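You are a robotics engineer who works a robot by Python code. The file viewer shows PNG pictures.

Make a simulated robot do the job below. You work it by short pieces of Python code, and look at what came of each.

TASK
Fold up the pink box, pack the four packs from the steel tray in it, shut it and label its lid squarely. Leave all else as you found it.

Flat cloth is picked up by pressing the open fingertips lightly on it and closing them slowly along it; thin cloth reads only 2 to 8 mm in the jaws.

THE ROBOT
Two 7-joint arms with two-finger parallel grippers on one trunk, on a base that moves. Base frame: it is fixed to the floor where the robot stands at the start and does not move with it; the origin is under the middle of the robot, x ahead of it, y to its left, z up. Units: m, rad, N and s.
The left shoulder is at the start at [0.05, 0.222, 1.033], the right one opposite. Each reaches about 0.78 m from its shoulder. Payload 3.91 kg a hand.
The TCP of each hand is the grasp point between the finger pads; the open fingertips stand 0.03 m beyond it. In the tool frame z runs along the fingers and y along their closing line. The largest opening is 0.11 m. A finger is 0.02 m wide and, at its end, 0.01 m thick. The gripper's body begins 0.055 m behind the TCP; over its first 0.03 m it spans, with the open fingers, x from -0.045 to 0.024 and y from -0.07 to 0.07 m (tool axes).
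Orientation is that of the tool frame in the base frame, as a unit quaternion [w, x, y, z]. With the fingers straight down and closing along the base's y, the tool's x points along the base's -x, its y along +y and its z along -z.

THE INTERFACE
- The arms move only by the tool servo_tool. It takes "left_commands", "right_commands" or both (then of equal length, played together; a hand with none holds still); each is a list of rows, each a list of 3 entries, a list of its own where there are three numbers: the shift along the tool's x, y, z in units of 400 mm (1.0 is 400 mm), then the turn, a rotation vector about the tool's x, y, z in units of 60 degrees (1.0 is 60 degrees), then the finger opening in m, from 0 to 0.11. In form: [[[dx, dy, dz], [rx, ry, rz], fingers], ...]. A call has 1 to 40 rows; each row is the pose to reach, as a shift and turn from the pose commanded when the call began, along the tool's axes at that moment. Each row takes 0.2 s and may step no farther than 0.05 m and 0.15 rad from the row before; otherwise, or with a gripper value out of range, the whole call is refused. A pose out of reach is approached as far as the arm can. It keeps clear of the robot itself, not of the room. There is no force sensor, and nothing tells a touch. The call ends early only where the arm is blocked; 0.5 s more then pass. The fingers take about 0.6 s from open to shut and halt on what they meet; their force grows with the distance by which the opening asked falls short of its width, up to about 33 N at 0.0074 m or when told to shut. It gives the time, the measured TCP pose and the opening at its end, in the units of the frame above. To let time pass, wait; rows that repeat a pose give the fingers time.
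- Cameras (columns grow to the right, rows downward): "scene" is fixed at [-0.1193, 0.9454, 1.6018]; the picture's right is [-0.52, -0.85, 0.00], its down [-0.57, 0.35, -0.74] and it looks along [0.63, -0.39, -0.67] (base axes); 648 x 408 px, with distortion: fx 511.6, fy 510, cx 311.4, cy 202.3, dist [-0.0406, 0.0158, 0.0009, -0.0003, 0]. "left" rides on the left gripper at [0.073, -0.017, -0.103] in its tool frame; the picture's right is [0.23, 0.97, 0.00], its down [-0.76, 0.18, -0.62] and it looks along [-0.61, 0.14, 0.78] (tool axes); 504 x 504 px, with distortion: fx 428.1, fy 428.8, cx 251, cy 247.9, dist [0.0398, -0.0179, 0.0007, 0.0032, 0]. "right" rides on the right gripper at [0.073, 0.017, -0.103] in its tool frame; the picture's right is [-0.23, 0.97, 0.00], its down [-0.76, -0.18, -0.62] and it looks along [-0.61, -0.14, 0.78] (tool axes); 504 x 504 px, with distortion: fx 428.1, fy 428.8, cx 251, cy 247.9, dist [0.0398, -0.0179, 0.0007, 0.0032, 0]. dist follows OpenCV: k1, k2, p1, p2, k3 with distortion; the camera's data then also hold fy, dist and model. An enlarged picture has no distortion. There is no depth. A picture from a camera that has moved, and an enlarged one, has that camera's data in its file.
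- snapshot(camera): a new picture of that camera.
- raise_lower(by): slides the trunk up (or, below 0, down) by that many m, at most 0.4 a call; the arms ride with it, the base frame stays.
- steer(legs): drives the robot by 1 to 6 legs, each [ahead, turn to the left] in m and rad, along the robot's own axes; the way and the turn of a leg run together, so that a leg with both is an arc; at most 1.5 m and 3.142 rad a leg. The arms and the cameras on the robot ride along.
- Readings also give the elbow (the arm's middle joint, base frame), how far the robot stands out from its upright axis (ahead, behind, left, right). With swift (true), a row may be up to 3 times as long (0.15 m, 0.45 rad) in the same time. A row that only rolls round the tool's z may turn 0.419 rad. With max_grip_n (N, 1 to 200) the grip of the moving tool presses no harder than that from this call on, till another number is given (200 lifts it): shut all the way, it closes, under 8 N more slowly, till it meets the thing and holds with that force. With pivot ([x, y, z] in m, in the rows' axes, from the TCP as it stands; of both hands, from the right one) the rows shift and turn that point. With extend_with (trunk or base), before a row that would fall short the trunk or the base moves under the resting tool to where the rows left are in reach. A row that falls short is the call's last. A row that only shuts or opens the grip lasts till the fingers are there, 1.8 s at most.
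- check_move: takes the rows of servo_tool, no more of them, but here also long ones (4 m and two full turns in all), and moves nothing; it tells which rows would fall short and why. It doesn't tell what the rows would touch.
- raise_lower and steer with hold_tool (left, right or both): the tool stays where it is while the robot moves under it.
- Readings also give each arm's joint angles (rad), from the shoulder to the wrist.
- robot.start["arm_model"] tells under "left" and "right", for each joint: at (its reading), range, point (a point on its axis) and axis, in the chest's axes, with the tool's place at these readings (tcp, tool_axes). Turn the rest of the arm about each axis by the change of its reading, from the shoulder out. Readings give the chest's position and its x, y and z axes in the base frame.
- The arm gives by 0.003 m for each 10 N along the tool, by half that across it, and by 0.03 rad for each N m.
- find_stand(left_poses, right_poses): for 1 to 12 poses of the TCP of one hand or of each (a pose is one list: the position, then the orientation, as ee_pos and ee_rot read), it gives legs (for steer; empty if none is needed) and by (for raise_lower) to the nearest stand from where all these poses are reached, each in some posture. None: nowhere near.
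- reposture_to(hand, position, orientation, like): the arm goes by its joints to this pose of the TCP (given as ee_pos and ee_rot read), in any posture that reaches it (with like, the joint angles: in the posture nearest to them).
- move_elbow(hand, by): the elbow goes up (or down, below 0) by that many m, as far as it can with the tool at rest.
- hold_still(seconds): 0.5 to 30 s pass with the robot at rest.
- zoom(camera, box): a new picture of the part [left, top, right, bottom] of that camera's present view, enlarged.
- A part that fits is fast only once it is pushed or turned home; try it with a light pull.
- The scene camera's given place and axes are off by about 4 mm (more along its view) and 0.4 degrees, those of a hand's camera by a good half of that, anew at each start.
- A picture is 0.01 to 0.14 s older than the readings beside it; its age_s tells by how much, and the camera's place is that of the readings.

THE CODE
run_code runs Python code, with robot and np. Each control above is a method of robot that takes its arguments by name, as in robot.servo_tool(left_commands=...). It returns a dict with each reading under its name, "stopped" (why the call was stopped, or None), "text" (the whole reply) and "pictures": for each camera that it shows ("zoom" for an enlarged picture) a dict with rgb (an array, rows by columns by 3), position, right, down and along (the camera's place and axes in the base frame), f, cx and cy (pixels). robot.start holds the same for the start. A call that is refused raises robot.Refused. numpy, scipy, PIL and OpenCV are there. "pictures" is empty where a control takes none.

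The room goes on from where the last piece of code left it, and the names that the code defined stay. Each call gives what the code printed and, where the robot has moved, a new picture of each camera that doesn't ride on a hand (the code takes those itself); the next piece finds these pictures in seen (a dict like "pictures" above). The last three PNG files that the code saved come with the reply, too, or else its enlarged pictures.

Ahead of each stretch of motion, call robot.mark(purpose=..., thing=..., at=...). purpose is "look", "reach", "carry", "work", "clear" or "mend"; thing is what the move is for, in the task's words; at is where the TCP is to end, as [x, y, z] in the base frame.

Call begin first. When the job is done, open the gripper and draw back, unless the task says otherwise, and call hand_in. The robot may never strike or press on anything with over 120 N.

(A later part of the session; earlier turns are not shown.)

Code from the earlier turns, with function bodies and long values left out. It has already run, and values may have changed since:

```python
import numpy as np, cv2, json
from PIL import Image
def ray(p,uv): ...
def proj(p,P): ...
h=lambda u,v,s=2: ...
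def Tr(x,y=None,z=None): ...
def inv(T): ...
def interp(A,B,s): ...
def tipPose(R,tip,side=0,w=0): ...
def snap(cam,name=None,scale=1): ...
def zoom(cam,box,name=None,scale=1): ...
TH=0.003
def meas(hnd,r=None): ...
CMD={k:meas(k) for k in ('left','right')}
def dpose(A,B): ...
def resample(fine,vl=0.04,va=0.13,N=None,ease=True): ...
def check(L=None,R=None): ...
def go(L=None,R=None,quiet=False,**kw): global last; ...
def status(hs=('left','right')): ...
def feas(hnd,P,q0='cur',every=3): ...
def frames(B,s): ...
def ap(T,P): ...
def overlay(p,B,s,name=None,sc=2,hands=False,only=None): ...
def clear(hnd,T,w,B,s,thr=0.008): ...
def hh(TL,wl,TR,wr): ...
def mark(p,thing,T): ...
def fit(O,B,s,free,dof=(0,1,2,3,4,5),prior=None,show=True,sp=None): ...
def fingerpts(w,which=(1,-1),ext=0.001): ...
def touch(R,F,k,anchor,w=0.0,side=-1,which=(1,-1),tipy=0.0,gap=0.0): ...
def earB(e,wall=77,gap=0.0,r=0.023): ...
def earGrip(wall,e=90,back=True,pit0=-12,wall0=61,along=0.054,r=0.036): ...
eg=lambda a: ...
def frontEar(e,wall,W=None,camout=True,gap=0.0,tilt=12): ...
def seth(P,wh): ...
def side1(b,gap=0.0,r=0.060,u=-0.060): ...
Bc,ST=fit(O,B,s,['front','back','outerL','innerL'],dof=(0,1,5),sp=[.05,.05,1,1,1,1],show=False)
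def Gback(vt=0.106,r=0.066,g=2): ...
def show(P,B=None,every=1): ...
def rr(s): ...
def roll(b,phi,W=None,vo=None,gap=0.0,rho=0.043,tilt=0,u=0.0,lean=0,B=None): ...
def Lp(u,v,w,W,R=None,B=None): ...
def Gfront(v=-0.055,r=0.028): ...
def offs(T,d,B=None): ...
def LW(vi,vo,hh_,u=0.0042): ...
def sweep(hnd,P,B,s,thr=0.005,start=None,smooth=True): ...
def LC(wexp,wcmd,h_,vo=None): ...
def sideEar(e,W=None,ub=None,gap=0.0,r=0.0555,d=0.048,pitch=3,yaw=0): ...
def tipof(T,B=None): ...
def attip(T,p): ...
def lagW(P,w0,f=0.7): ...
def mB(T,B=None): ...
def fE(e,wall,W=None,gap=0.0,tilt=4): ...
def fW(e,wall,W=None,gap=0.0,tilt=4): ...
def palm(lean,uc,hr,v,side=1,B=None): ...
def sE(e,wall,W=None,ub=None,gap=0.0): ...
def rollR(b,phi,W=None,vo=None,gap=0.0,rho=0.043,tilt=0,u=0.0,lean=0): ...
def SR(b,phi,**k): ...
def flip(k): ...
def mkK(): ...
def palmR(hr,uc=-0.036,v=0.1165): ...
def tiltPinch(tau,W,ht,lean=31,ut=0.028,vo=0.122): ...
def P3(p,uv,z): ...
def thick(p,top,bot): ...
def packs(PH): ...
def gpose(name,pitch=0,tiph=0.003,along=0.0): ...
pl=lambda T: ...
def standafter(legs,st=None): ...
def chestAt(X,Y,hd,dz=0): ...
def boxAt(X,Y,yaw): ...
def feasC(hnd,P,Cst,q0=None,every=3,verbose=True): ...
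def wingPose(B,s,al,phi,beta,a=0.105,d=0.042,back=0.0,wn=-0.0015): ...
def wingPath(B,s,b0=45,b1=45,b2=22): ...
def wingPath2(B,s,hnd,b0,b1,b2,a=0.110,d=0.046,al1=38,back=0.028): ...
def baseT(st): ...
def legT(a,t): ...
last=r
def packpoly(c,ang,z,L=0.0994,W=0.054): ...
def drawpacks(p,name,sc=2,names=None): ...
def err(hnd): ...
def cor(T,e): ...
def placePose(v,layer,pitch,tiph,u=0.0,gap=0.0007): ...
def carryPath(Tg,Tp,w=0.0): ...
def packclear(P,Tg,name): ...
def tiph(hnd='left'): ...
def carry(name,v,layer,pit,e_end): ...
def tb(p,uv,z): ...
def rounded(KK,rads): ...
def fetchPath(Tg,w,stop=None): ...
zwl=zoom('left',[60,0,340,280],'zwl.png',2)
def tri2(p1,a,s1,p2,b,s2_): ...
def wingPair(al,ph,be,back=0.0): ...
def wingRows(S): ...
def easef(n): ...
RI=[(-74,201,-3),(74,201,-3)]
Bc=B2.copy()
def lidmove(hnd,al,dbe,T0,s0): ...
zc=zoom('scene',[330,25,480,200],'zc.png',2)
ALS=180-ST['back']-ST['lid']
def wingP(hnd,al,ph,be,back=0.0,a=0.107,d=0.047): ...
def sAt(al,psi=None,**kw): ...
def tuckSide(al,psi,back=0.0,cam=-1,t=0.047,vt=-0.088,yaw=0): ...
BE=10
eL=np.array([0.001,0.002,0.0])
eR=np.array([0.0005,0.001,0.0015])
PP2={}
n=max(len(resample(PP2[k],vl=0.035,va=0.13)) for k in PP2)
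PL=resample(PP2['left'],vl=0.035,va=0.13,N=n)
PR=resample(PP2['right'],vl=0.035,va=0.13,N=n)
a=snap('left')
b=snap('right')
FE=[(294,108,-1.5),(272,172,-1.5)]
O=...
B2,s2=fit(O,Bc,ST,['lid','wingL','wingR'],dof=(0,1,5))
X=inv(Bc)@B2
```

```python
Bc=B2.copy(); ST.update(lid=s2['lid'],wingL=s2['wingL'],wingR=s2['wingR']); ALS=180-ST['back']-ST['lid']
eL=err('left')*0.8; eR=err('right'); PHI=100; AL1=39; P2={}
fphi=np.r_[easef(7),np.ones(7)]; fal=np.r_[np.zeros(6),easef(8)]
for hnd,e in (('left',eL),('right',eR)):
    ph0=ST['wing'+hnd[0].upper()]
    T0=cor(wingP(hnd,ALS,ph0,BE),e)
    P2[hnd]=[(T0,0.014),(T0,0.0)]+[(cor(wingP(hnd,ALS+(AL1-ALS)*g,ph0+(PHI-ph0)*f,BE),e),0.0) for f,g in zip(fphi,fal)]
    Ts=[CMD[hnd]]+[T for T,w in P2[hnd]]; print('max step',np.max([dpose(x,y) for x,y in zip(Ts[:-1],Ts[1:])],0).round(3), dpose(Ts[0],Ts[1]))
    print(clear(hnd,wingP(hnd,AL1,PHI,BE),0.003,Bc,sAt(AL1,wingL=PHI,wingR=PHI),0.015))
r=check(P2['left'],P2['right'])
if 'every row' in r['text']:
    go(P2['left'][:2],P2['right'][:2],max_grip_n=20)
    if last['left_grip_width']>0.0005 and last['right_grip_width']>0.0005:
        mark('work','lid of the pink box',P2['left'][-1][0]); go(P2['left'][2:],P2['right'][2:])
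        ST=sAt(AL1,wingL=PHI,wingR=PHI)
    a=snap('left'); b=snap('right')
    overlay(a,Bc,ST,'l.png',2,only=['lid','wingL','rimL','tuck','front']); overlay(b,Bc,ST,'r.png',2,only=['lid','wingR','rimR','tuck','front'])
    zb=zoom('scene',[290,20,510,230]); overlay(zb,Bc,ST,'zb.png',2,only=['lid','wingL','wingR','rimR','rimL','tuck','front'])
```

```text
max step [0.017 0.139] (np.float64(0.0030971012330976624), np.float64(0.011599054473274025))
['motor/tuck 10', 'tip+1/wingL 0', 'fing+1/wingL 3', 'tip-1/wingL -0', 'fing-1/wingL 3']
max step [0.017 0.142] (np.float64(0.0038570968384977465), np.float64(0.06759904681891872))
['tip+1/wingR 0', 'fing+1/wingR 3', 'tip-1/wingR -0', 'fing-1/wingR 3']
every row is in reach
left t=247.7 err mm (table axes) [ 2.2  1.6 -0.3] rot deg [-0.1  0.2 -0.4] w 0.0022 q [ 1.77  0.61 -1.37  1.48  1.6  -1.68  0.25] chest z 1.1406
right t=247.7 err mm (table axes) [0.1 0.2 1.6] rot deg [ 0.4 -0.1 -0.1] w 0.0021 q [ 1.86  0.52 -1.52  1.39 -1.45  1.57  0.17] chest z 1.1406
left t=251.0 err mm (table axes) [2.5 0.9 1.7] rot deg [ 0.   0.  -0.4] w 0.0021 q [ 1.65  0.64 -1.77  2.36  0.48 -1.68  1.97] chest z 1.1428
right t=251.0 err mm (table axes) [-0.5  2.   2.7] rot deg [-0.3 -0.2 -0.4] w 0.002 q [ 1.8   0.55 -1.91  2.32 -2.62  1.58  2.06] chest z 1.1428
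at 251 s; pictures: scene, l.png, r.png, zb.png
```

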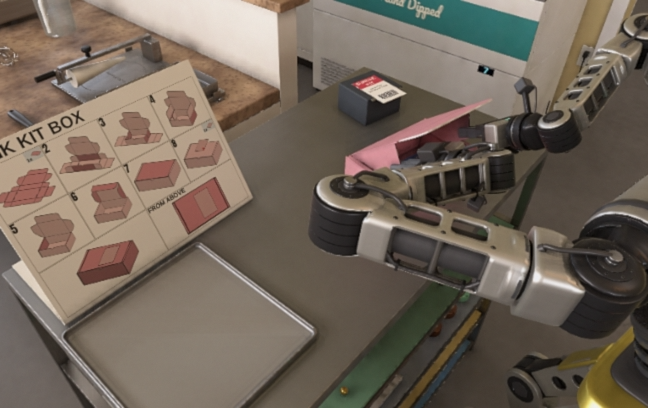

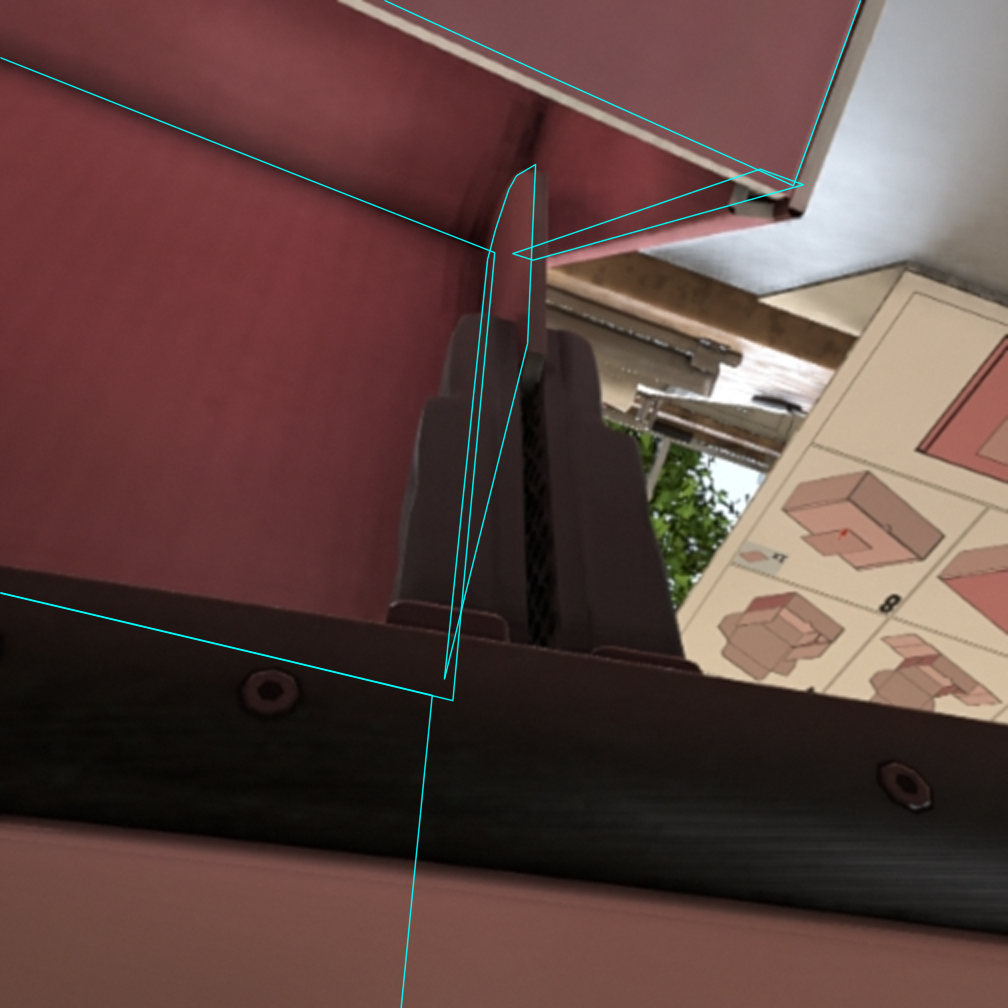

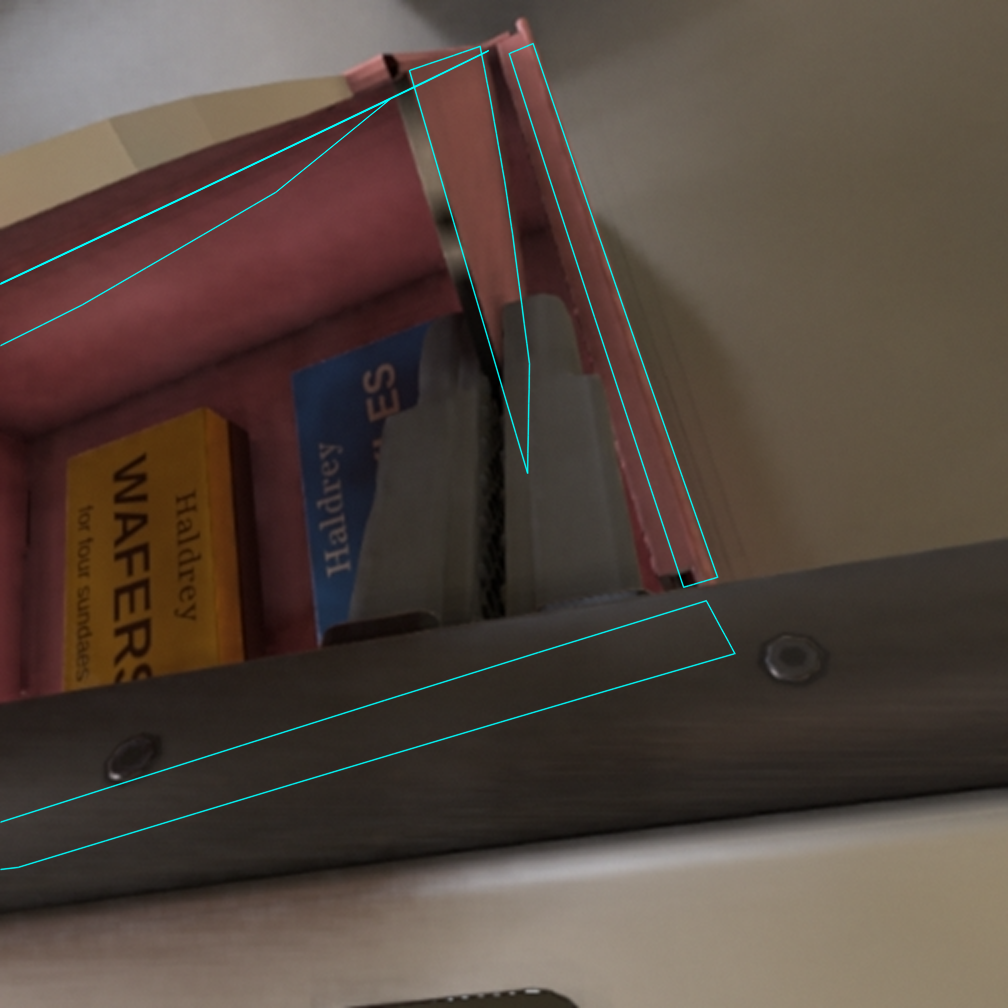

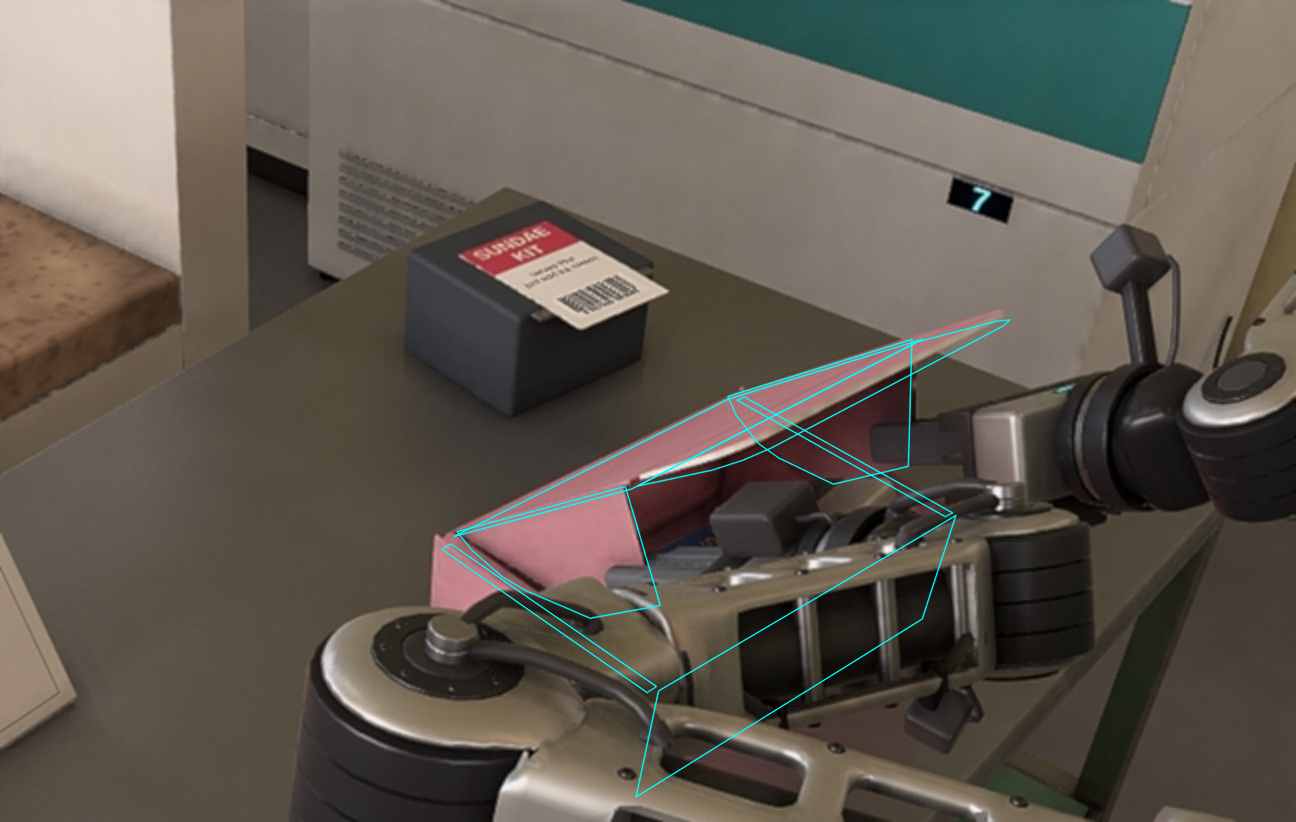

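```python
FT=[(-150.2,-116,-1.5),(-150.2,116,-1.5)]
O=[(b,2,'rimR',(74.3,201,-3),(499,48)),(b,2,'rimR',(-74.3,201,-3),(655,574)),(b,2,'outerR',(78.5,193,-3),(521,19)),(b,2,'lid',(299,-108,-1.5),(392,65)),
   (b,2,'wingR',FE,(412,105)),(b,2,'wingR',FE,(458,268)),(b,2,'tuck',(350,-104,0),(218,140)),(b,2,'tuck',(363,-97,0),(137,170)),
   (a,2,'front',FT,(352,0)),(a,2,'front',(-150.2,116,-1.5),(790,198)),(a,2,'wingL',(272,172,-3),(546,353)),(a,2,'wingL',(217,172,-3),(548,172)),(a,2,'rimL',RI,(560,257)),
   (zb,2,'lid',(299,108,-1.5),(629,487)),(zb,2,'tuck',(363,-97,-3),(1000,311)),(zb,2,'outerL',(78.5,193,-3),(436,537))]
B2,s2=fit(O,Bc,ST,['lid','wingL','wingR','tuck'],dof=(0,1,5)); X=inv(Bc)@B2; print(X[:3,3]*1000)
B3,s3=fit(O,Bc,ST,['lid','wingL','wingR','tuck'],show=False)
for Bx,sx in ((B2,s2),(B3,s3)):
  for hnd in ('left','right'):
    F=frames(Bx,sx)['wing'+hnd[0].upper()]; Xh=inv(F)@meas(hnd); print(hnd,(ap(Xh,[0,0,0.03])[0]*1000-[151,108,0]).round(1),Xh[:3,1].round(3), 'wing pts h',(ap(inv(Bx)@F,np.array([[.181,.150,0],[.217,.172,0]]))[:,2]*1000).round(1))
```

```text
rimR [ 74.3 201.   -3. ] 2.2
  rimR [-74.3 201.   -3. ] 1.4
  outerR [ 78.5 193.   -3. ] 1.1
  lid [ 299.  -108.    -1.5] 1.1
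  wingR [294.  108.   -1.5 272.  172.   -1.5] 0.7
  wingR [294.  108.   -1.5 272.  172.   -1.5] 0.1
  tuck [ 350. -104.    0.] 1.0
  tuck [363. -97.   0.] 6.0
  front [-150.2 -116.    -1.5 -150.2  116.    -1.5] 1.1
  front [-150.2  116.    -1.5] 1.4
  wingL [272. 172.  -3.] 0.9
  wingL [217. 172.  -3.] 0.5
  rimL [-74. 201.  -3.  74. 201.  -3.] 1.8
  lid [299.  108.   -1.5] 2.6
  tuck [363. -97.  -3.] 1.1
  outerL [ 78.5 193.   -3. ] 4.9
box in table frame mm [179.2 -94.4   3. ] rot deg [ 0.   0.  -9.3] {'lid': np.float64(52.0), 'wingL': np.float64(100.8), 'wingR': np.float64(103.1), 'tuck': np.float64(0.1)}
[2.4161 1.4881 0.    ]
box in table frame mm [178.6 -94.    4.4] rot deg [ 0.1 -0.  -9.2] {'lid': np.float64(52.5), 'wingL': np.float64(100.9), 'wingR': np.float64(103.5), 'tuck': np.float64(-1.3)}
left [109.6  46.9   0.3] [-0.006 -0.02  -1.   ] wing pts h [59.8 65.7]
right [111.   48.4  -4.5] [ 0.008 -0.053 -0.999] wing pts h [60.1 66.1]
left [108.3  46.7   0.1] [-0.008 -0.021 -1.   ] wing pts h [59.4 64.9]
right [110.3  48.1  -4.7] [ 0.013 -0.061 -0.998] wing pts h [59.7 65.4]
at 251 s; pictures: none, as the robot has not moved
```

```python
Bc=B2.copy(); ST.update(lid=52.2,wingL=100.8,wingR=102,tuck=-0.5); AL=180-ST['back']-ST['lid']
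eR=np.array([0.0,0.001,0.002])
T0=CMD['right']; To=offs(T0,[0,-0.003,0]); T1=Tr(-To[:3,2]*0.03)@offs(To,[0,-0.003,0])
Tin=cor(tuckSide(AL,ST['tuck']),eR); Tpre=cor(tuckSide(AL,ST['tuck'],0.04),eR)
K2=tipPose(interp(T1,Tpre,0.42)[:3,:3],ap(Bc,[-0.068,-0.142,0.14])[0])
PR=[(To,0.028)]+resample(rounded([(To,0.028),(T1,0.028),(K2,0.03),(Tpre,0.03),(Tin,0.03)],(0.008,0.02,0.012)),vl=0.03,va=0.135)
S_=dict(ST,wingR=88)
show(PR); print(sweep('right',PR[1:],Bc,S_,0.012,start=PR[0])); check(None,PR); _=feas('right',PR,every=4)
print(min(hh(CMD['left'],0.003,T,w) for T,w in PR[::2]))
```

```text
0 [ -38. -105.  103.] z [ 0.87 -0.03 -0.49] x [ 0.48 -0.17  0.86] w 0.028
1 [ -50. -106.  110.] z [ 0.87 -0.03 -0.49] x [ 0.48 -0.17  0.86] w 0.028
2 [ -64. -110.  119.] z [ 0.85  0.02 -0.53] x [ 0.52 -0.22  0.82] w 0.028
3 [ -64. -116.  121.] z [ 0.8   0.1  -0.58] x [ 0.59 -0.29  0.76] w 0.028
4 [ -65. -121.  124.] z [ 0.76  0.19 -0.63] x [ 0.65 -0.34  0.68] w 0.029
5 [ -65. -126.  127.] z [ 0.7   0.28 -0.66] x [ 0.71 -0.39  0.59] w 0.029
6 [ -66. -131.  131.] z [ 0.64  0.37 -0.67] x [ 0.76 -0.42  0.49] w 0.029
7 [ -67. -134.  135.] z [ 0.58  0.45 -0.68] x [ 0.81 -0.45  0.39] w 0.030
8 [ -68. -136.  139.] z [ 0.52  0.54 -0.67] x [ 0.84 -0.46  0.28] w 0.030
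9 [ -69. -136.  144.] z [ 0.45  0.62 -0.64] x [ 0.87 -0.46  0.17] w 0.030
10 [ -70. -136.  148.] z [ 0.38  0.7  -0.6 ] x [ 0.9  -0.44  0.06] w 0.030
11 [ -71. -135.  154.] z [ 0.32  0.77 -0.55] x [ 0.91 -0.42 -0.05] w 0.030
12 [ -72. -134.  159.] z [ 0.26  0.83 -0.49] x [ 0.91 -0.38 -0.16] w 0.030
13 [ -72. -132.  165.] z [ 0.2   0.89 -0.42] x [ 0.91 -0.33 -0.27] w 0.030
14 [ -73. -131.  171.] z [ 0.14  0.93 -0.34] x [ 0.89 -0.27 -0.36] w 0.030
15 [ -73. -130.  177.] z [ 0.1   0.96 -0.25] x [ 0.87 -0.2  -0.45] w 0.030
16 [ -74. -128.  183.] z [ 0.05  0.99 -0.15] x [ 0.84 -0.13 -0.53] w 0.030
17 [ -74. -124.  190.] z [ 0.02  1.   -0.05] x [ 0.8  -0.04 -0.6 ] w 0.030
18 [ -74. -104.  193.] z [ 0.  1. -0.] x [ 0.77  0.   -0.63] w 0.030
19 [-74. -89. 193.] z [ 0.  1. -0.] x [ 0.77  0.   -0.63] w 0.030
{'tip+1/wingR': (5.0, 0), 'tip-1/wingR': (11.0, 1), 'tip-1/tuck': (11.0, 17)}
every row is in reach
        0 [ 1.76  0.58 -1.89  2.32 -2.64  1.57  2.03] mg 0.19 jump 0.00 elb [0.31 0.37 0.04]
        4 [ 1.41  0.88 -1.31  2.42 -2.38  1.43  1.75] mg 0.10 jump 0.20 elb [ 0.25  0.44 -0.03]
        8 [ 1.05  1.04 -0.8   2.24 -1.78  1.15  1.43] mg 0.28 jump 0.15 elb [ 0.2   0.47 -0.07]
       12 [ 0.78  0.93 -0.46  1.98 -1.3   1.19  1.22] mg 0.53 jump 0.14 elb [ 0.19  0.46 -0.12]
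       16 [ 0.64  0.72 -0.28  1.76 -1.01  1.32  1.22] mg 0.69 jump 0.09 elb [ 0.2   0.41 -0.17]
       19 [ 0.62  0.58 -0.29  1.75 -0.99  1.27  1.29] mg 0.74 jump 0.07 elb [ 0.21  0.38 -0.19]
0.06417132466658204
at 251 s; pictures: scene
```

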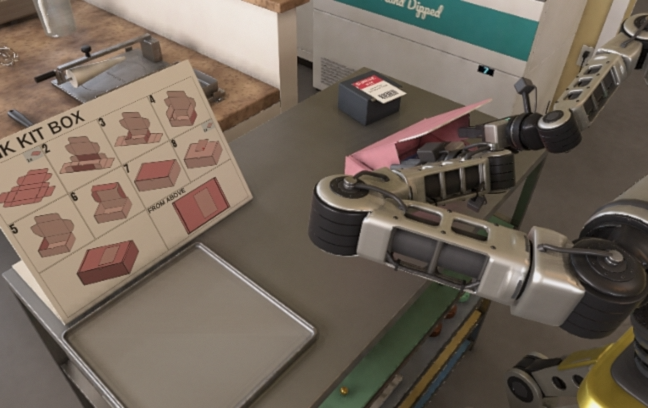

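```python
mark('clear','right wing of the lid',To); go(None,[(interp(T0,To,0.5),0.014),PR[0],PR[0]][:2])
b=snap('right'); overlay(b,Bc,S_,'r.png',2,only=['lid','wingR','rimR','tuck','front']); status(['left'])
```

```text
right t=251.6 err mm (table axes) [0.1 2.  1.7] rot deg [-0.3 -0.2 -0.4] w 0.0279 q [ 1.8   0.56 -1.91  2.32 -2.62  1.57  2.06] chest z 1.1427
left t=251.6 err mm (table axes) [2.7 1.1 1.8] rot deg [ 0.1  0.1 -0.4] w 0.0021 q [ 1.66  0.64 -1.77  2.36  0.48 -1.68  1.97] chest z 1.1427
at 252 s; pictures: scene, r.png
```

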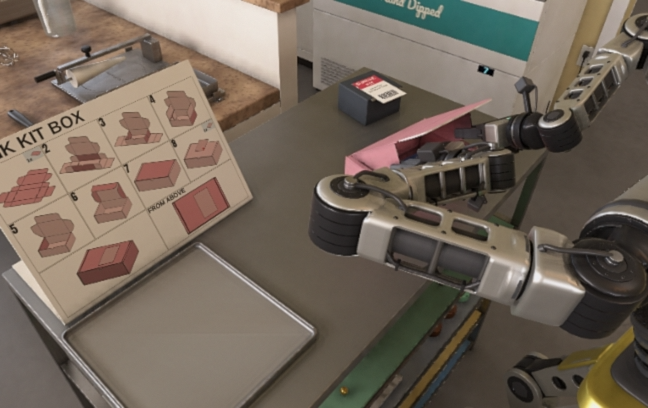

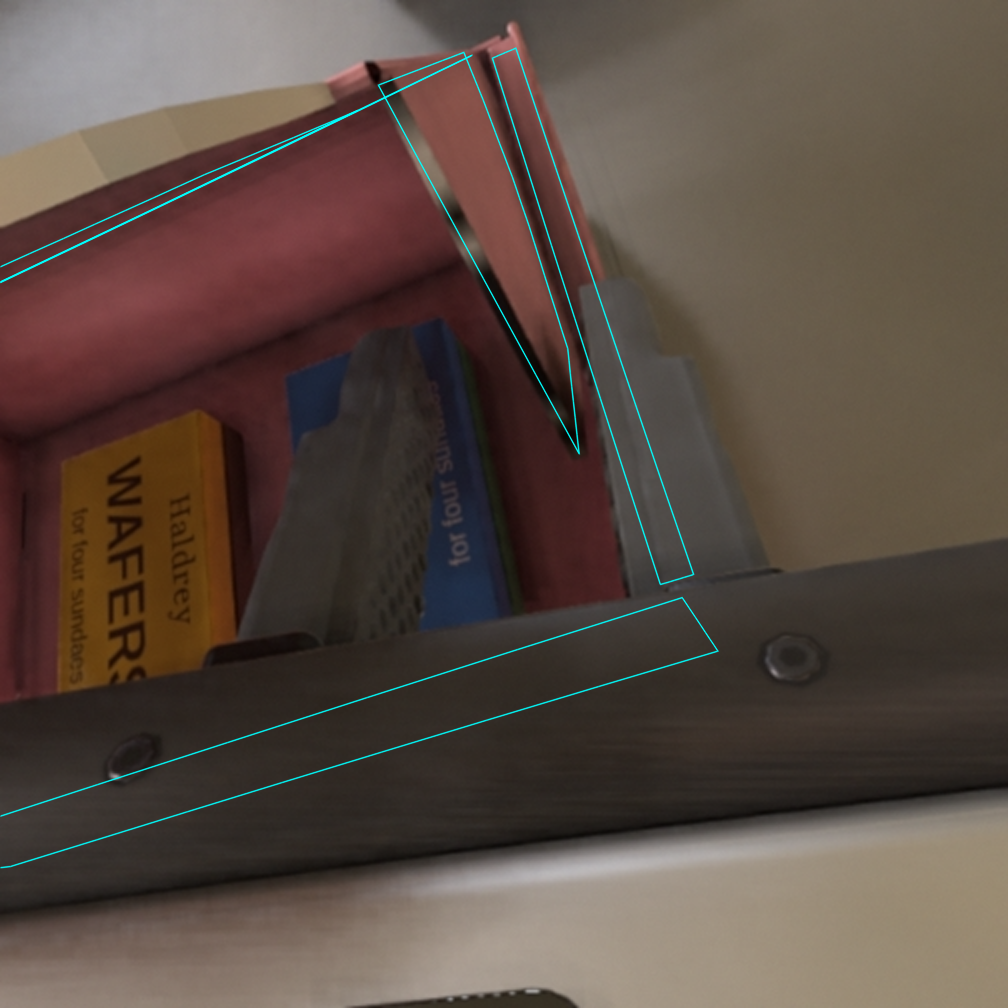

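```python
ST['wingR']=88
mark('reach','tuck flap of the lid',Tin); go(None,PR[1:])
b=snap('right'); overlay(b,Bc,ST,'r.png',2,only=['lid','wingR','rimR','tuck','front','outerR']); 
zb=zoom('scene',[290,20,510,230]); overlay(zb,Bc,ST,'zb.png',2,only=['lid','wingL','wingR','rimR','rimL','tuck','front'])
```

```text
right t=255.8 err mm (table axes) [-1.2  0.8  2.1] rot deg [ 0.2 -0.  -0.2] w 0.03 q [ 1.3   1.03 -1.37  1.75 -0.13  0.9   0.66] chest z 1.1437
at 256 s; pictures: scene, r.png, zb.png
```

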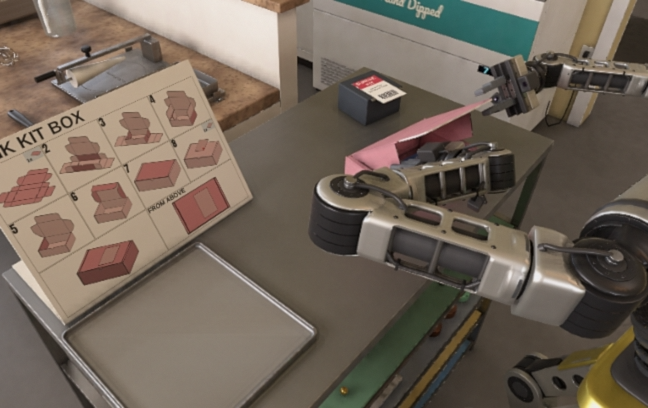

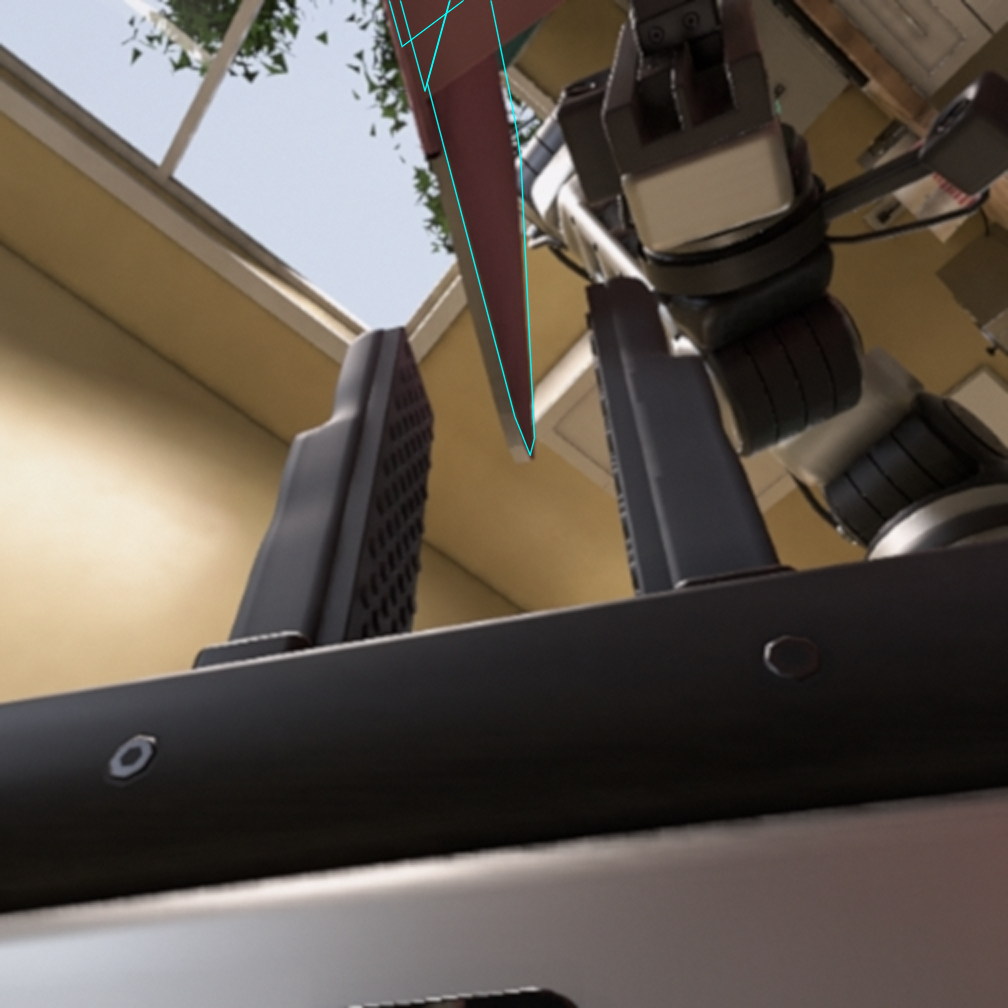

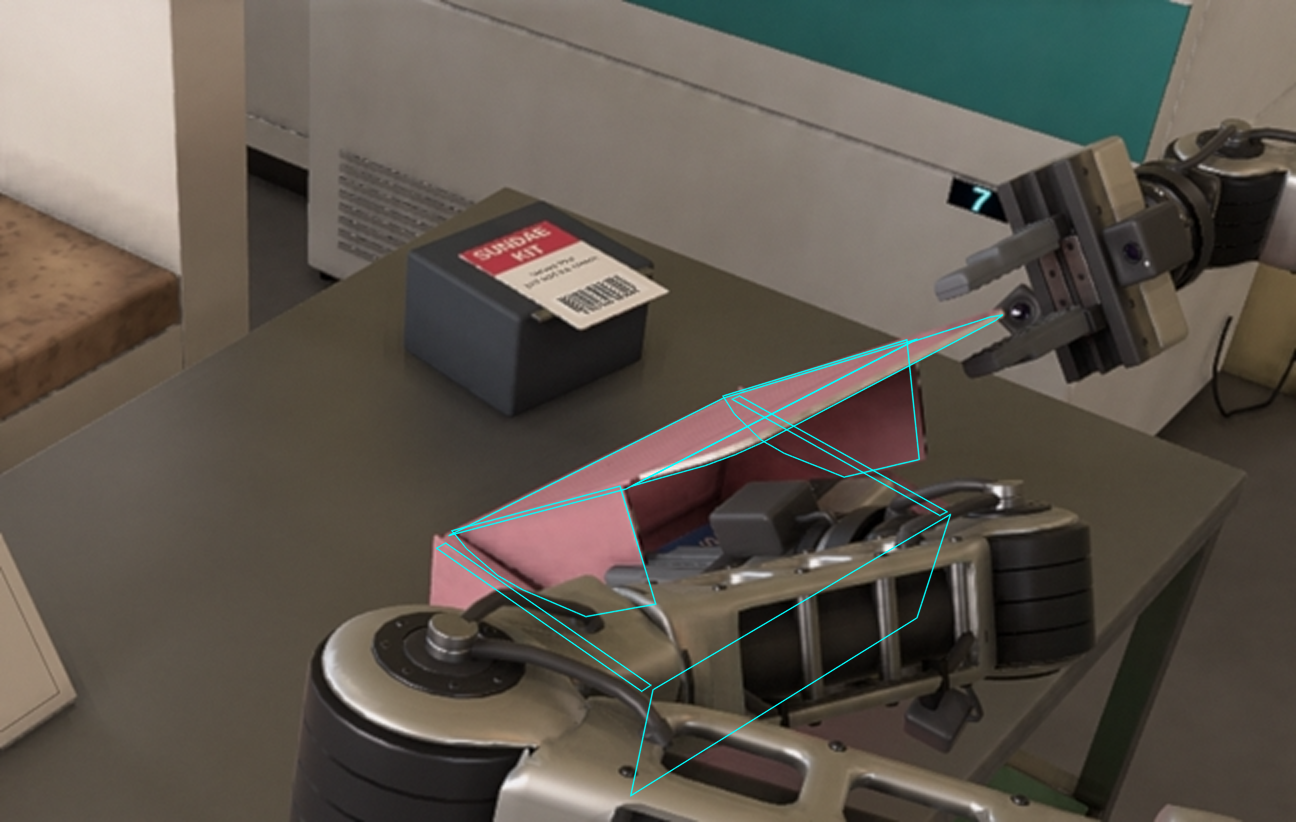

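```python
zr=zoom('right',[150,0,400,250]); im=overlay(zr,Bc,ST,None,2,only=['lid','wingR','tuck'])
F=frames(Bc,ST)
for k,m in (('lid',(299,-108,-1.5)),('tuck',(299,-104,-1.5)),('wingR',(294,108,-1.5)),('tuck',(350,-104,-1.5)),('tuck',(363,-97,-1.5)),('tuck',(368.5,-84,-1.5)),('lid',(299,108,0))):
    uv=(proj(zr,ap(F[k],np.array(m)/1000))[0]+.5)*2-.5; print(k,m,uv.round(0)); cv2.circle(im,tuple(np.round(uv).astype(int).tolist()),4,(0,255,0),1)
Image.fromarray(im).save('zr.png')
```

```text
lid (299, -108, -1.5) [227. 187.]
tuck (299, -104, -1.5) [233. 171.]
wingR (294, 108, -1.5) [202.  99.]
tuck (350, -104, -1.5) [415. 838.]
tuck (363, -97, -1.5) [448. 915.]
tuck (368.5, -84, -1.5) [458. 881.]
lid (299, 108, 0) [ 349. -168.]
at 256 s; pictures: zr.png
```

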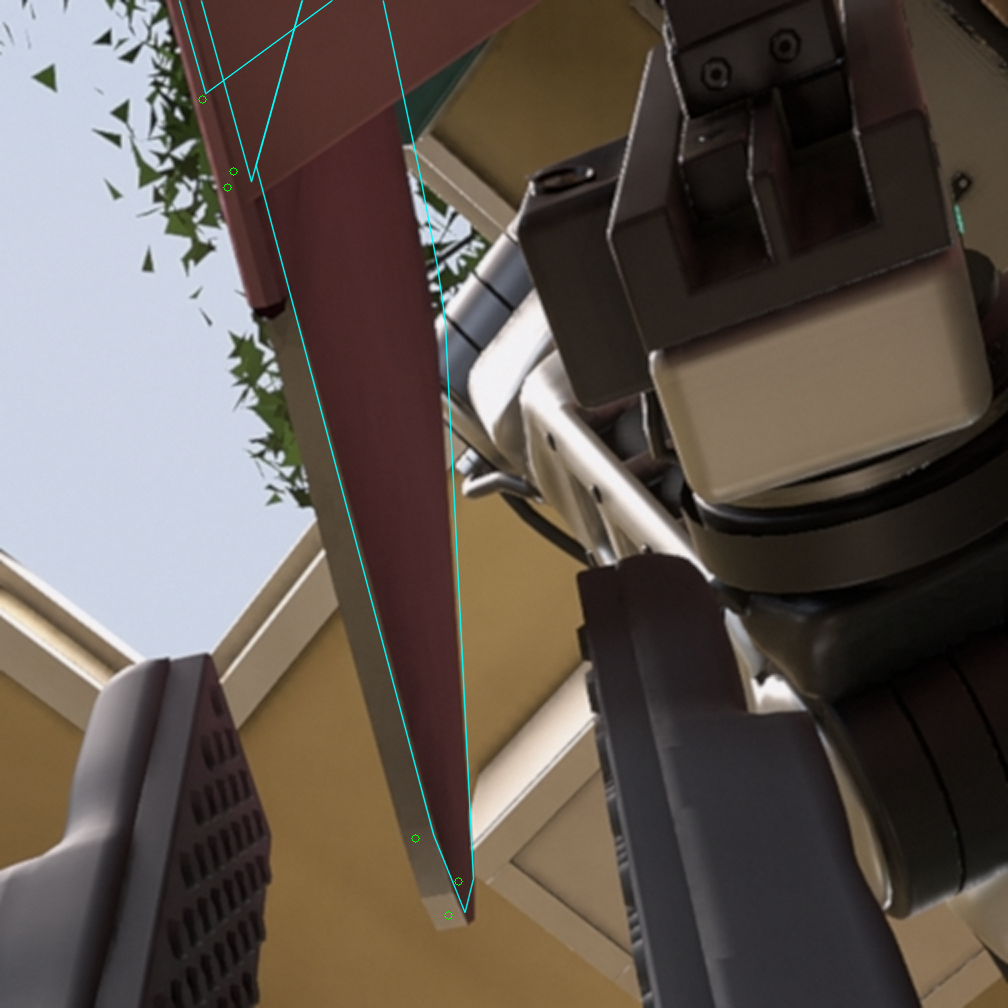

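```python
def inlid(p,uv,sc,vv,k='lid',B=None,s=None):
    Fi=inv(frames(Bc if B is None else B,s or ST)[k]); o,v=ray(p,h(*uv,sc)); o=ap(Fi,o)[0]; v=Fi[:3,:3]@v
    return ((o+v*(vv/1000-o[1])/v[1])*1000).round(1)
for nm,uv,vv in (('lid corner',(267,310),-109.5),('wing root',(252,198),-109.5),('wing edge',(545,0),-111),('tuck c1',(436,897),-104),('tuck c2',(452,926),-97),('tuck edge',(285,350),-104)):
    print(nm,inlid(zr,uv,2,vv),inlid(zr,uv,2,vv-3))
Bold=boxAt(0.1817,-0.0954,-11.2); Sold=dict(ST,lid=4.5,wingL=0.5,wingR=0.5,tuck=1.2)
for nm,uv,vv in (('knob top',(592,840),108),('knob low',(594,790),108),('wing corner',(675,483),172)):
    print(nm,inlid(zwl,uv,2,vv,B=Bold,s=Sold))
def onlid(p,uv,sc,B,s):
    Fi=inv(frames(B,s)['lid']); o,v=ray(p,h(*uv,sc)); o=ap(Fi,o)[0]; v=Fi[:3,:3]@v
    return ((o-v*o[2]/v[2])*1000).round(1)
Bz=boxAt(0.1765,-0.0954,-9.3); Sz=dict(ST,lid=6.1,tuck=0)
for nm,uv in (('crease',(470,308)),('crease',(750,188)),('hinge',(470,578)),('hinge',(700,462)),('top',(560,140)),('top',(740,66)),('corner R',(790,173)),('corner L',(446,321)),('wing root R',(793,190))):
    print(nm,onlid(zc,uv,2,Bz,Sz))
```

```text
lid corner [ 306.1 -109.5   -1. ] [ 305.3 -112.5   -0.5]
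wing root [ 299.6 -109.5   -0. ] [ 298.9 -112.5    0.4]
wing edge [ 293.2 -111.    19. ] [ 292.7 -114.    18.9]
tuck c1 [ 356.  -104.    -1.6] [ 353.9 -107.    -1.2]
tuck c2 [364.2 -97.   -2. ] [ 362.1 -100.    -1.5]
tuck edge [ 310.4 -104.    -1.4] [ 309.5 -107.    -0.9]
knob top [302.8 108.   -2.5]
knob low [295.3 108.   -1.4]
wing corner [273.6 172.   -0.9]
crease [303.9  90.6   0. ]
crease [304.3 -76.7   0. ]
hinge [151.5  61.5   0. ]
hinge [152.  -91.3   0. ]
top [366.9  54.4   0. ]
top [368.8 -49.2   0. ]
corner R [ 303.1 -103.4    0. ]
corner L [302.6 103.5   0. ]
wing root R [ 293. -109.    0.]
at 256 s; pictures: none, as the robot has not moved
```

```python
TK=0.304
def straddle(al,psi,s=0.039,t=0.041,v=-0.04,dw=0.0,up=0.0,B=None,keepA=True):
    """left hand: far finger's edge on the lid, near finger's edge on the tuck"""
    B=Bc if B is None else B; F=frames(B,sAt(al,psi))
    A=ap(F['lid'],[TK-s,v,-TH])[0]; Bq=ap(F['tuck'],[TK+t,v,-TH])[0]
    y=(A-Bq); w=np.linalg.norm(y); y/=w; x=B[:3,1]; z=np.cross(x,y); assert z[2]<0
    R=np.stack([x,y,z],1); c=(A+Bq)/2-(y*dw/2 if keepA else 0)
    return tipPose(R,c-z*(up+0.0015)),w+dw
T,w=straddle(AL,90); print(w,(inv(Bc)@T)[:3,:3].round(2))
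eR=err('right'); eL=np.array([0.0015,0.002,0.001])
tR=lambda psi,al=None,back=0.0: cor(tuckSide(AL if al is None else al,psi,back,t=0.046,vt=-0.090),eR)
PRa=[(tR(ST['tuck']),0.012),(tR(ST['tuck']),0.0)]
T0=CMD['left']; To=offs(T0,[0,0.003,0]); T1=Tr(-To[:3,2]*0.028)@offs(To,[0,0.003,0])
Th,wh=straddle(AL,90,dw=0.02,up=0.045,keepA=False); Th=cor(Th,eL)
K2=tipPose(interp(T1,Th,0.2)[:3,:3],ap(Bc,[-0.066,0.150,0.135])[0])
K3=tipPose(interp(T1,Th,0.55)[:3,:3],ap(Bc,[-0.055,0.150,0.212])[0])
PLo=[(interp(T0,To,0.5),0.014),(To,0.028)]
PL=resample(rounded([(To,0.028),(T1,0.028),(K2,0.028),(K3,0.05),(Th,wh)],(0.008,0.02,0.04)),vl=0.04,va=0.135)
n=len(PL); n0=n-13; psis=np.r_[np.full(n0,ST['tuck']),ST['tuck']+(90-ST['tuck'])*easef(13)]
PR=[(tR(p_),0.0) for p_ in psis]
show(PL); S_=dict(ST,wingL=88)
for i,((T,w),(TR_,_)) in enumerate(zip(PL,PR)):
    print(i,'psi %.0f'%psis[i],clear('left',Tr(eL)@T,w,Bc,dict(S_,tuck=psis[i]),0.016),[e for e in clear('right',Tr(eR)@TR_,0.003,Bc,dict(S_,tuck=psis[i]),0.012) if 'tuck' not in e],'hands %.3f'%hh(T,w,TR_,0.003))
check(PLo+PL,PRa+PR)
```

```text
0.05870689908349778 [[ 0.    0.99  0.13]
 [ 1.    0.    0.  ]
 [ 0.    0.13 -0.99]]
0 [-56. 101. 114.] z [ 0.87  0.03 -0.49] x [-0.48 -0.17 -0.86] w 0.028
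1 [-64. 117. 124.] z [ 0.85 -0.02 -0.53] x [-0.53 -0.07 -0.85] w 0.028
2 [-65. 133. 129.] z [ 0.82 -0.07 -0.57] x [-0.57  0.05 -0.82] w 0.028
3 [-65. 145. 138.] z [ 0.78 -0.11 -0.61] x [-0.6   0.16 -0.79] w 0.029
4 [-63. 149. 151.] z [ 0.74 -0.15 -0.66] x [-0.61  0.28 -0.74] w 0.033
5 [-61. 149. 166.] z [ 0.69 -0.17 -0.71] x [-0.61  0.39 -0.69] w 0.037
6 [-59. 149. 181.] z [ 0.63 -0.19 -0.75] x [-0.6   0.5  -0.63] w 0.041
7 [-57. 146. 194.] z [ 0.57 -0.2  -0.79] x [-0.57  0.6  -0.56] w 0.046
8 [-55. 137. 203.] z [ 0.51 -0.2  -0.83] x [-0.53  0.69 -0.49] w 0.050
9 [-54. 119. 207.] z [ 0.45 -0.19 -0.87] x [-0.47  0.78 -0.42] w 0.054
10 [-53.  90. 204.] z [ 0.39 -0.18 -0.9 ] x [-0.41  0.85 -0.34] w 0.059
11 [-52.  60. 200.] z [ 0.33 -0.15 -0.93] x [-0.33  0.91 -0.26] w 0.063
12 [-50.  31. 196.] z [ 0.27 -0.12 -0.96] x [-0.24  0.95 -0.18] w 0.068
13 [-49.   2. 192.] z [ 0.21 -0.08 -0.97] x [-0.15  0.98 -0.11] w 0.072
14 [-48. -27. 188.] z [ 0.16 -0.03 -0.99] x [-0.05  1.   -0.03] w 0.076
15 [-47. -42. 187.] z [ 0.13 -0.   -0.99] x [-0.  1. -0.] w 0.079
0 psi -0 ['tip+1/wingL 6'] [] hands 0.134
1 psi -0 ['tip-1/wingL 11'] [] hands 0.152
2 psi -0 ['tip-1/wingL 15'] [] hands 0.171
3 psi 3 [] [] hands 0.185
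4 psi 11 [] [] hands 0.193
5 psi 18 ['fing-1/tuck 16'] [] hands 0.197
6 psi 26 ['tip-1/tuck 16'] [] hands 0.203
7 psi 33 [] [] hands 0.205
8 psi 41 [] [] hands 0.197
9 psi 49 [] [] hands 0.182
10 psi 56 [] [] hands 0.156
11 psi 64 [] [] hands 0.129
12 psi 71 [] [] hands 0.105
13 psi 79 [] [] hands 0.083
14 psi 86 [] ['tip+1/wingR 11', 'fing+1/wingR 8'] hands 0.063
15 psi 90 [] ['tip+1/wingR 9', 'fing+1/wingR 6'] hands 0.055
every row is in reach
at 256 s; pictures: scene
```

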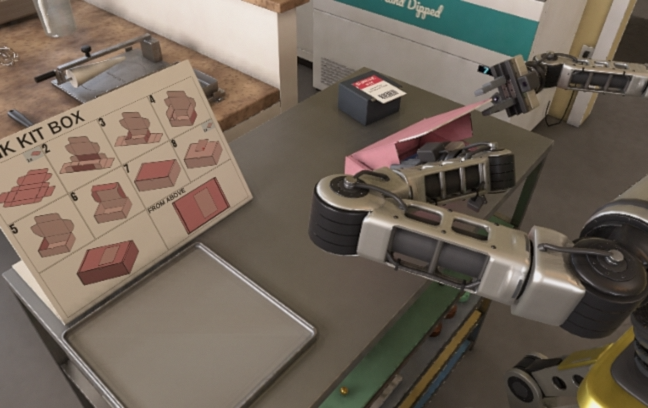

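```python
T1=Tr(-To[:3,2]*0.031)@offs(To,[0,0.003,0])
PL=[(interp(To,T1,0.55),0.028),(T1,0.028)]+PL[1:]; PR=[PR[0]]+PR
r=check(PLo+PL,PRa+PR)
if 'every row' in r['text']:
    go(None,PRa,max_grip_n=33)
    if last['right_grip_width']>0.0005:
        mark('clear','left wing of the lid',To); go(PLo,None,quiet=True); ST['wingL']=88
        a=snap('left'); overlay(a,Bc,ST,'l0.png',1,only=['lid','wingL','rimL','tuck','front'])
        mark('work','tuck flap of the lid',PR[-1][0]); go(PL,PR); ST['tuck']=90
        a=snap('left'); b=snap('right')
        overlay(a,Bc,ST,'l.png',2,only=['lid','wingL','wingR','rimL','rimR','tuck','front']); overlay(b,Bc,ST,'r.png',2,only=['lid','wingR','rimR','tuck','front'])
        zb=zoom('scene',[290,20,510,230]); overlay(zb,Bc,ST,'zb.png',2,only=['lid','wingL','wingR','rimR','rimL','tuck','front','outerL'])
```

```text
every row is in reach
right t=256.4 err mm (table axes) [-1.   0.9  0.3] rot deg [ 0.3 -0.1 -0.3] w 0.0016 q [ 1.3   1.04 -1.37  1.76 -0.13  0.9   0.66] chest z 1.1436
left t=261.1 err mm (table axes) [ 2.4  3.5 -1.4] rot deg [ 0.2  0.2 -0.5] w 0.0789 q [ 1.99  0.11 -1.6   1.32  1.85 -1.65 -0.33] chest z 1.1419
right t=261.1 err mm (table axes) [1.  0.  0.8] rot deg [-0.   0.1 -0. ] w 0.0016 q [ 0.95  0.94 -1.08  1.67 -0.35  0.98 -0.89] chest z 1.1419
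at 261 s; pictures: scene, l.png, r.png, zb.png
```

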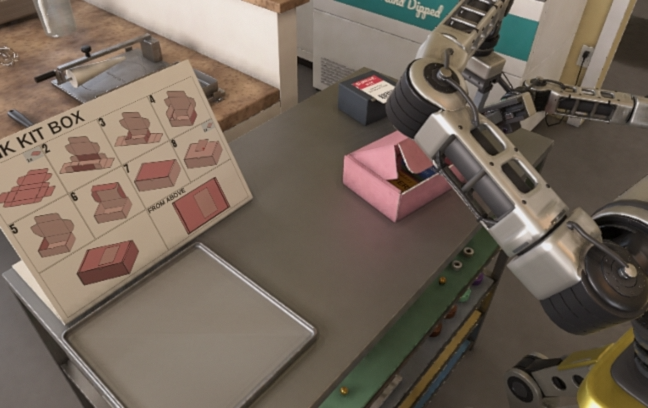

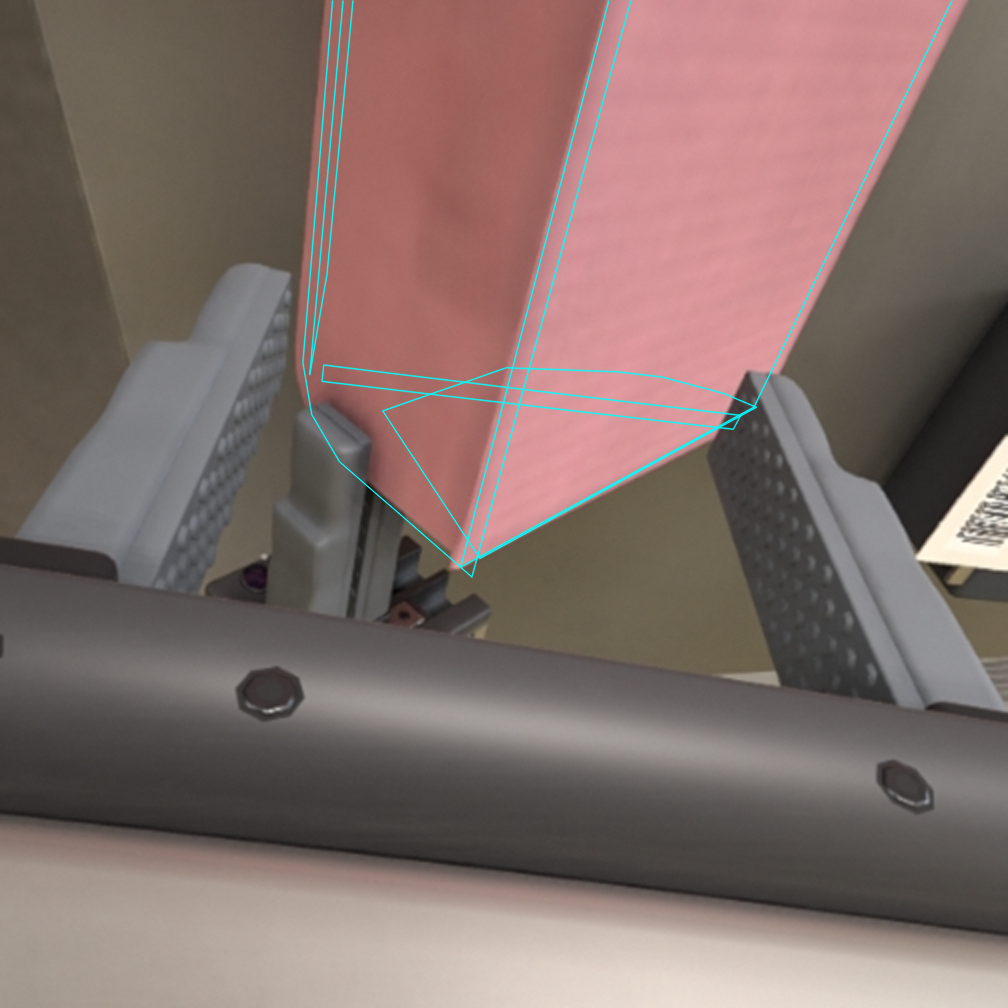

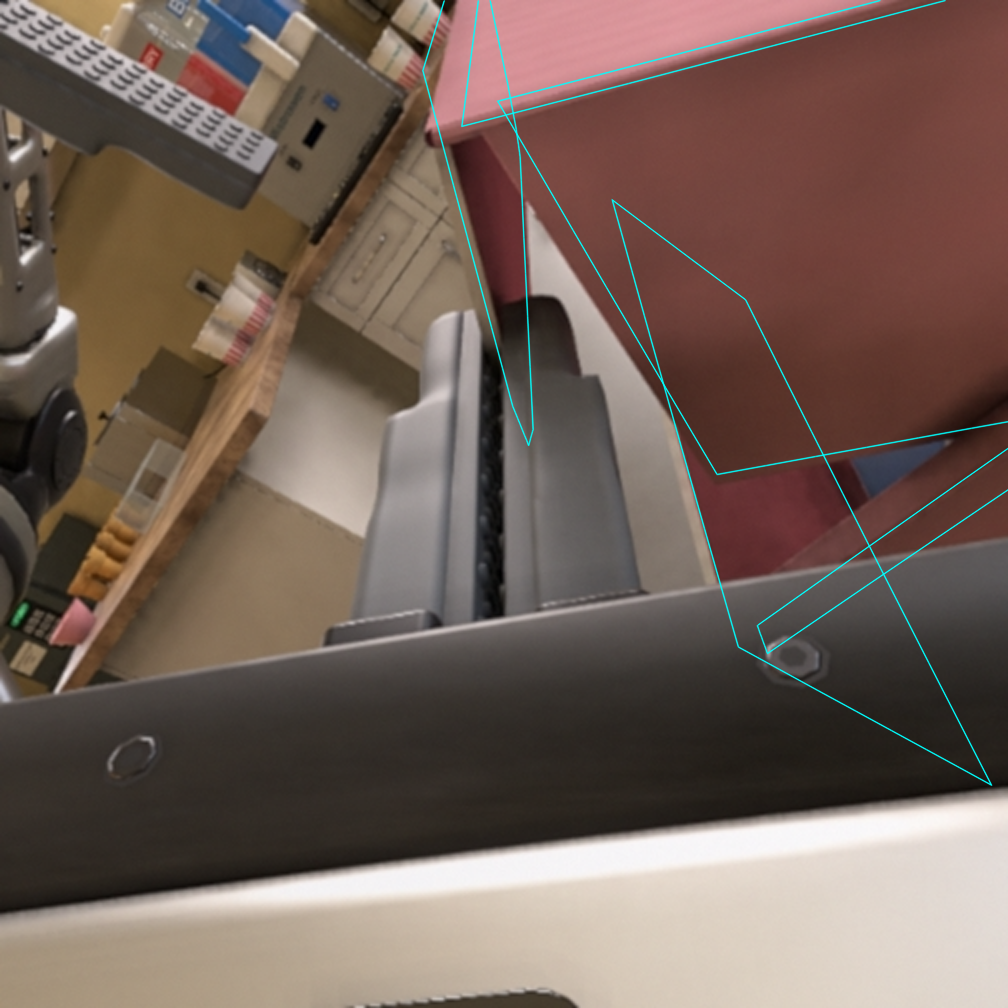

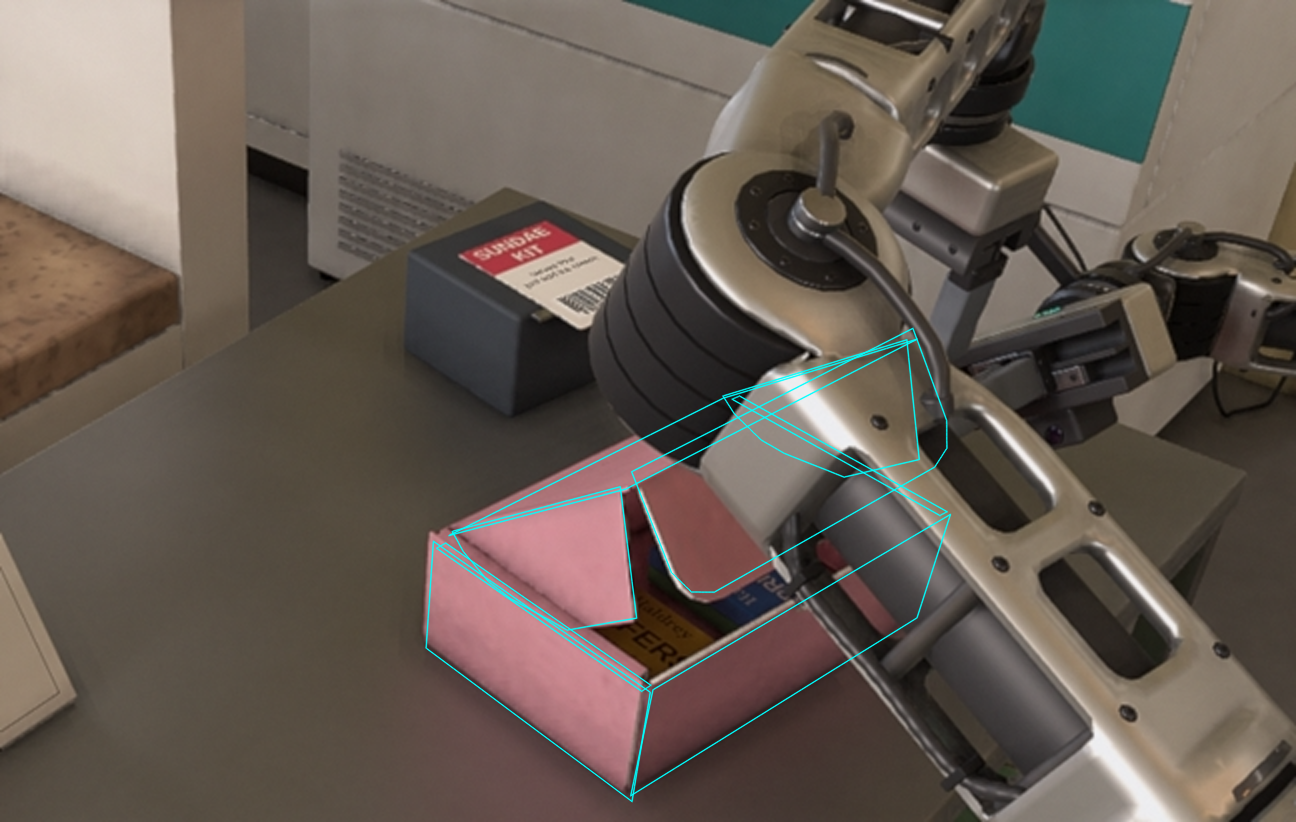

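```python
zc=zoom('scene',[335,120,450,230],'zc.png',2)
zl=zoom('left',[110,60,410,360],'zl.png',2)
zr=zoom('right',[190,0,504,314],'zr.png',2)
```

```text
at 261 s; pictures: zc.png, zl.png, zr.png
```

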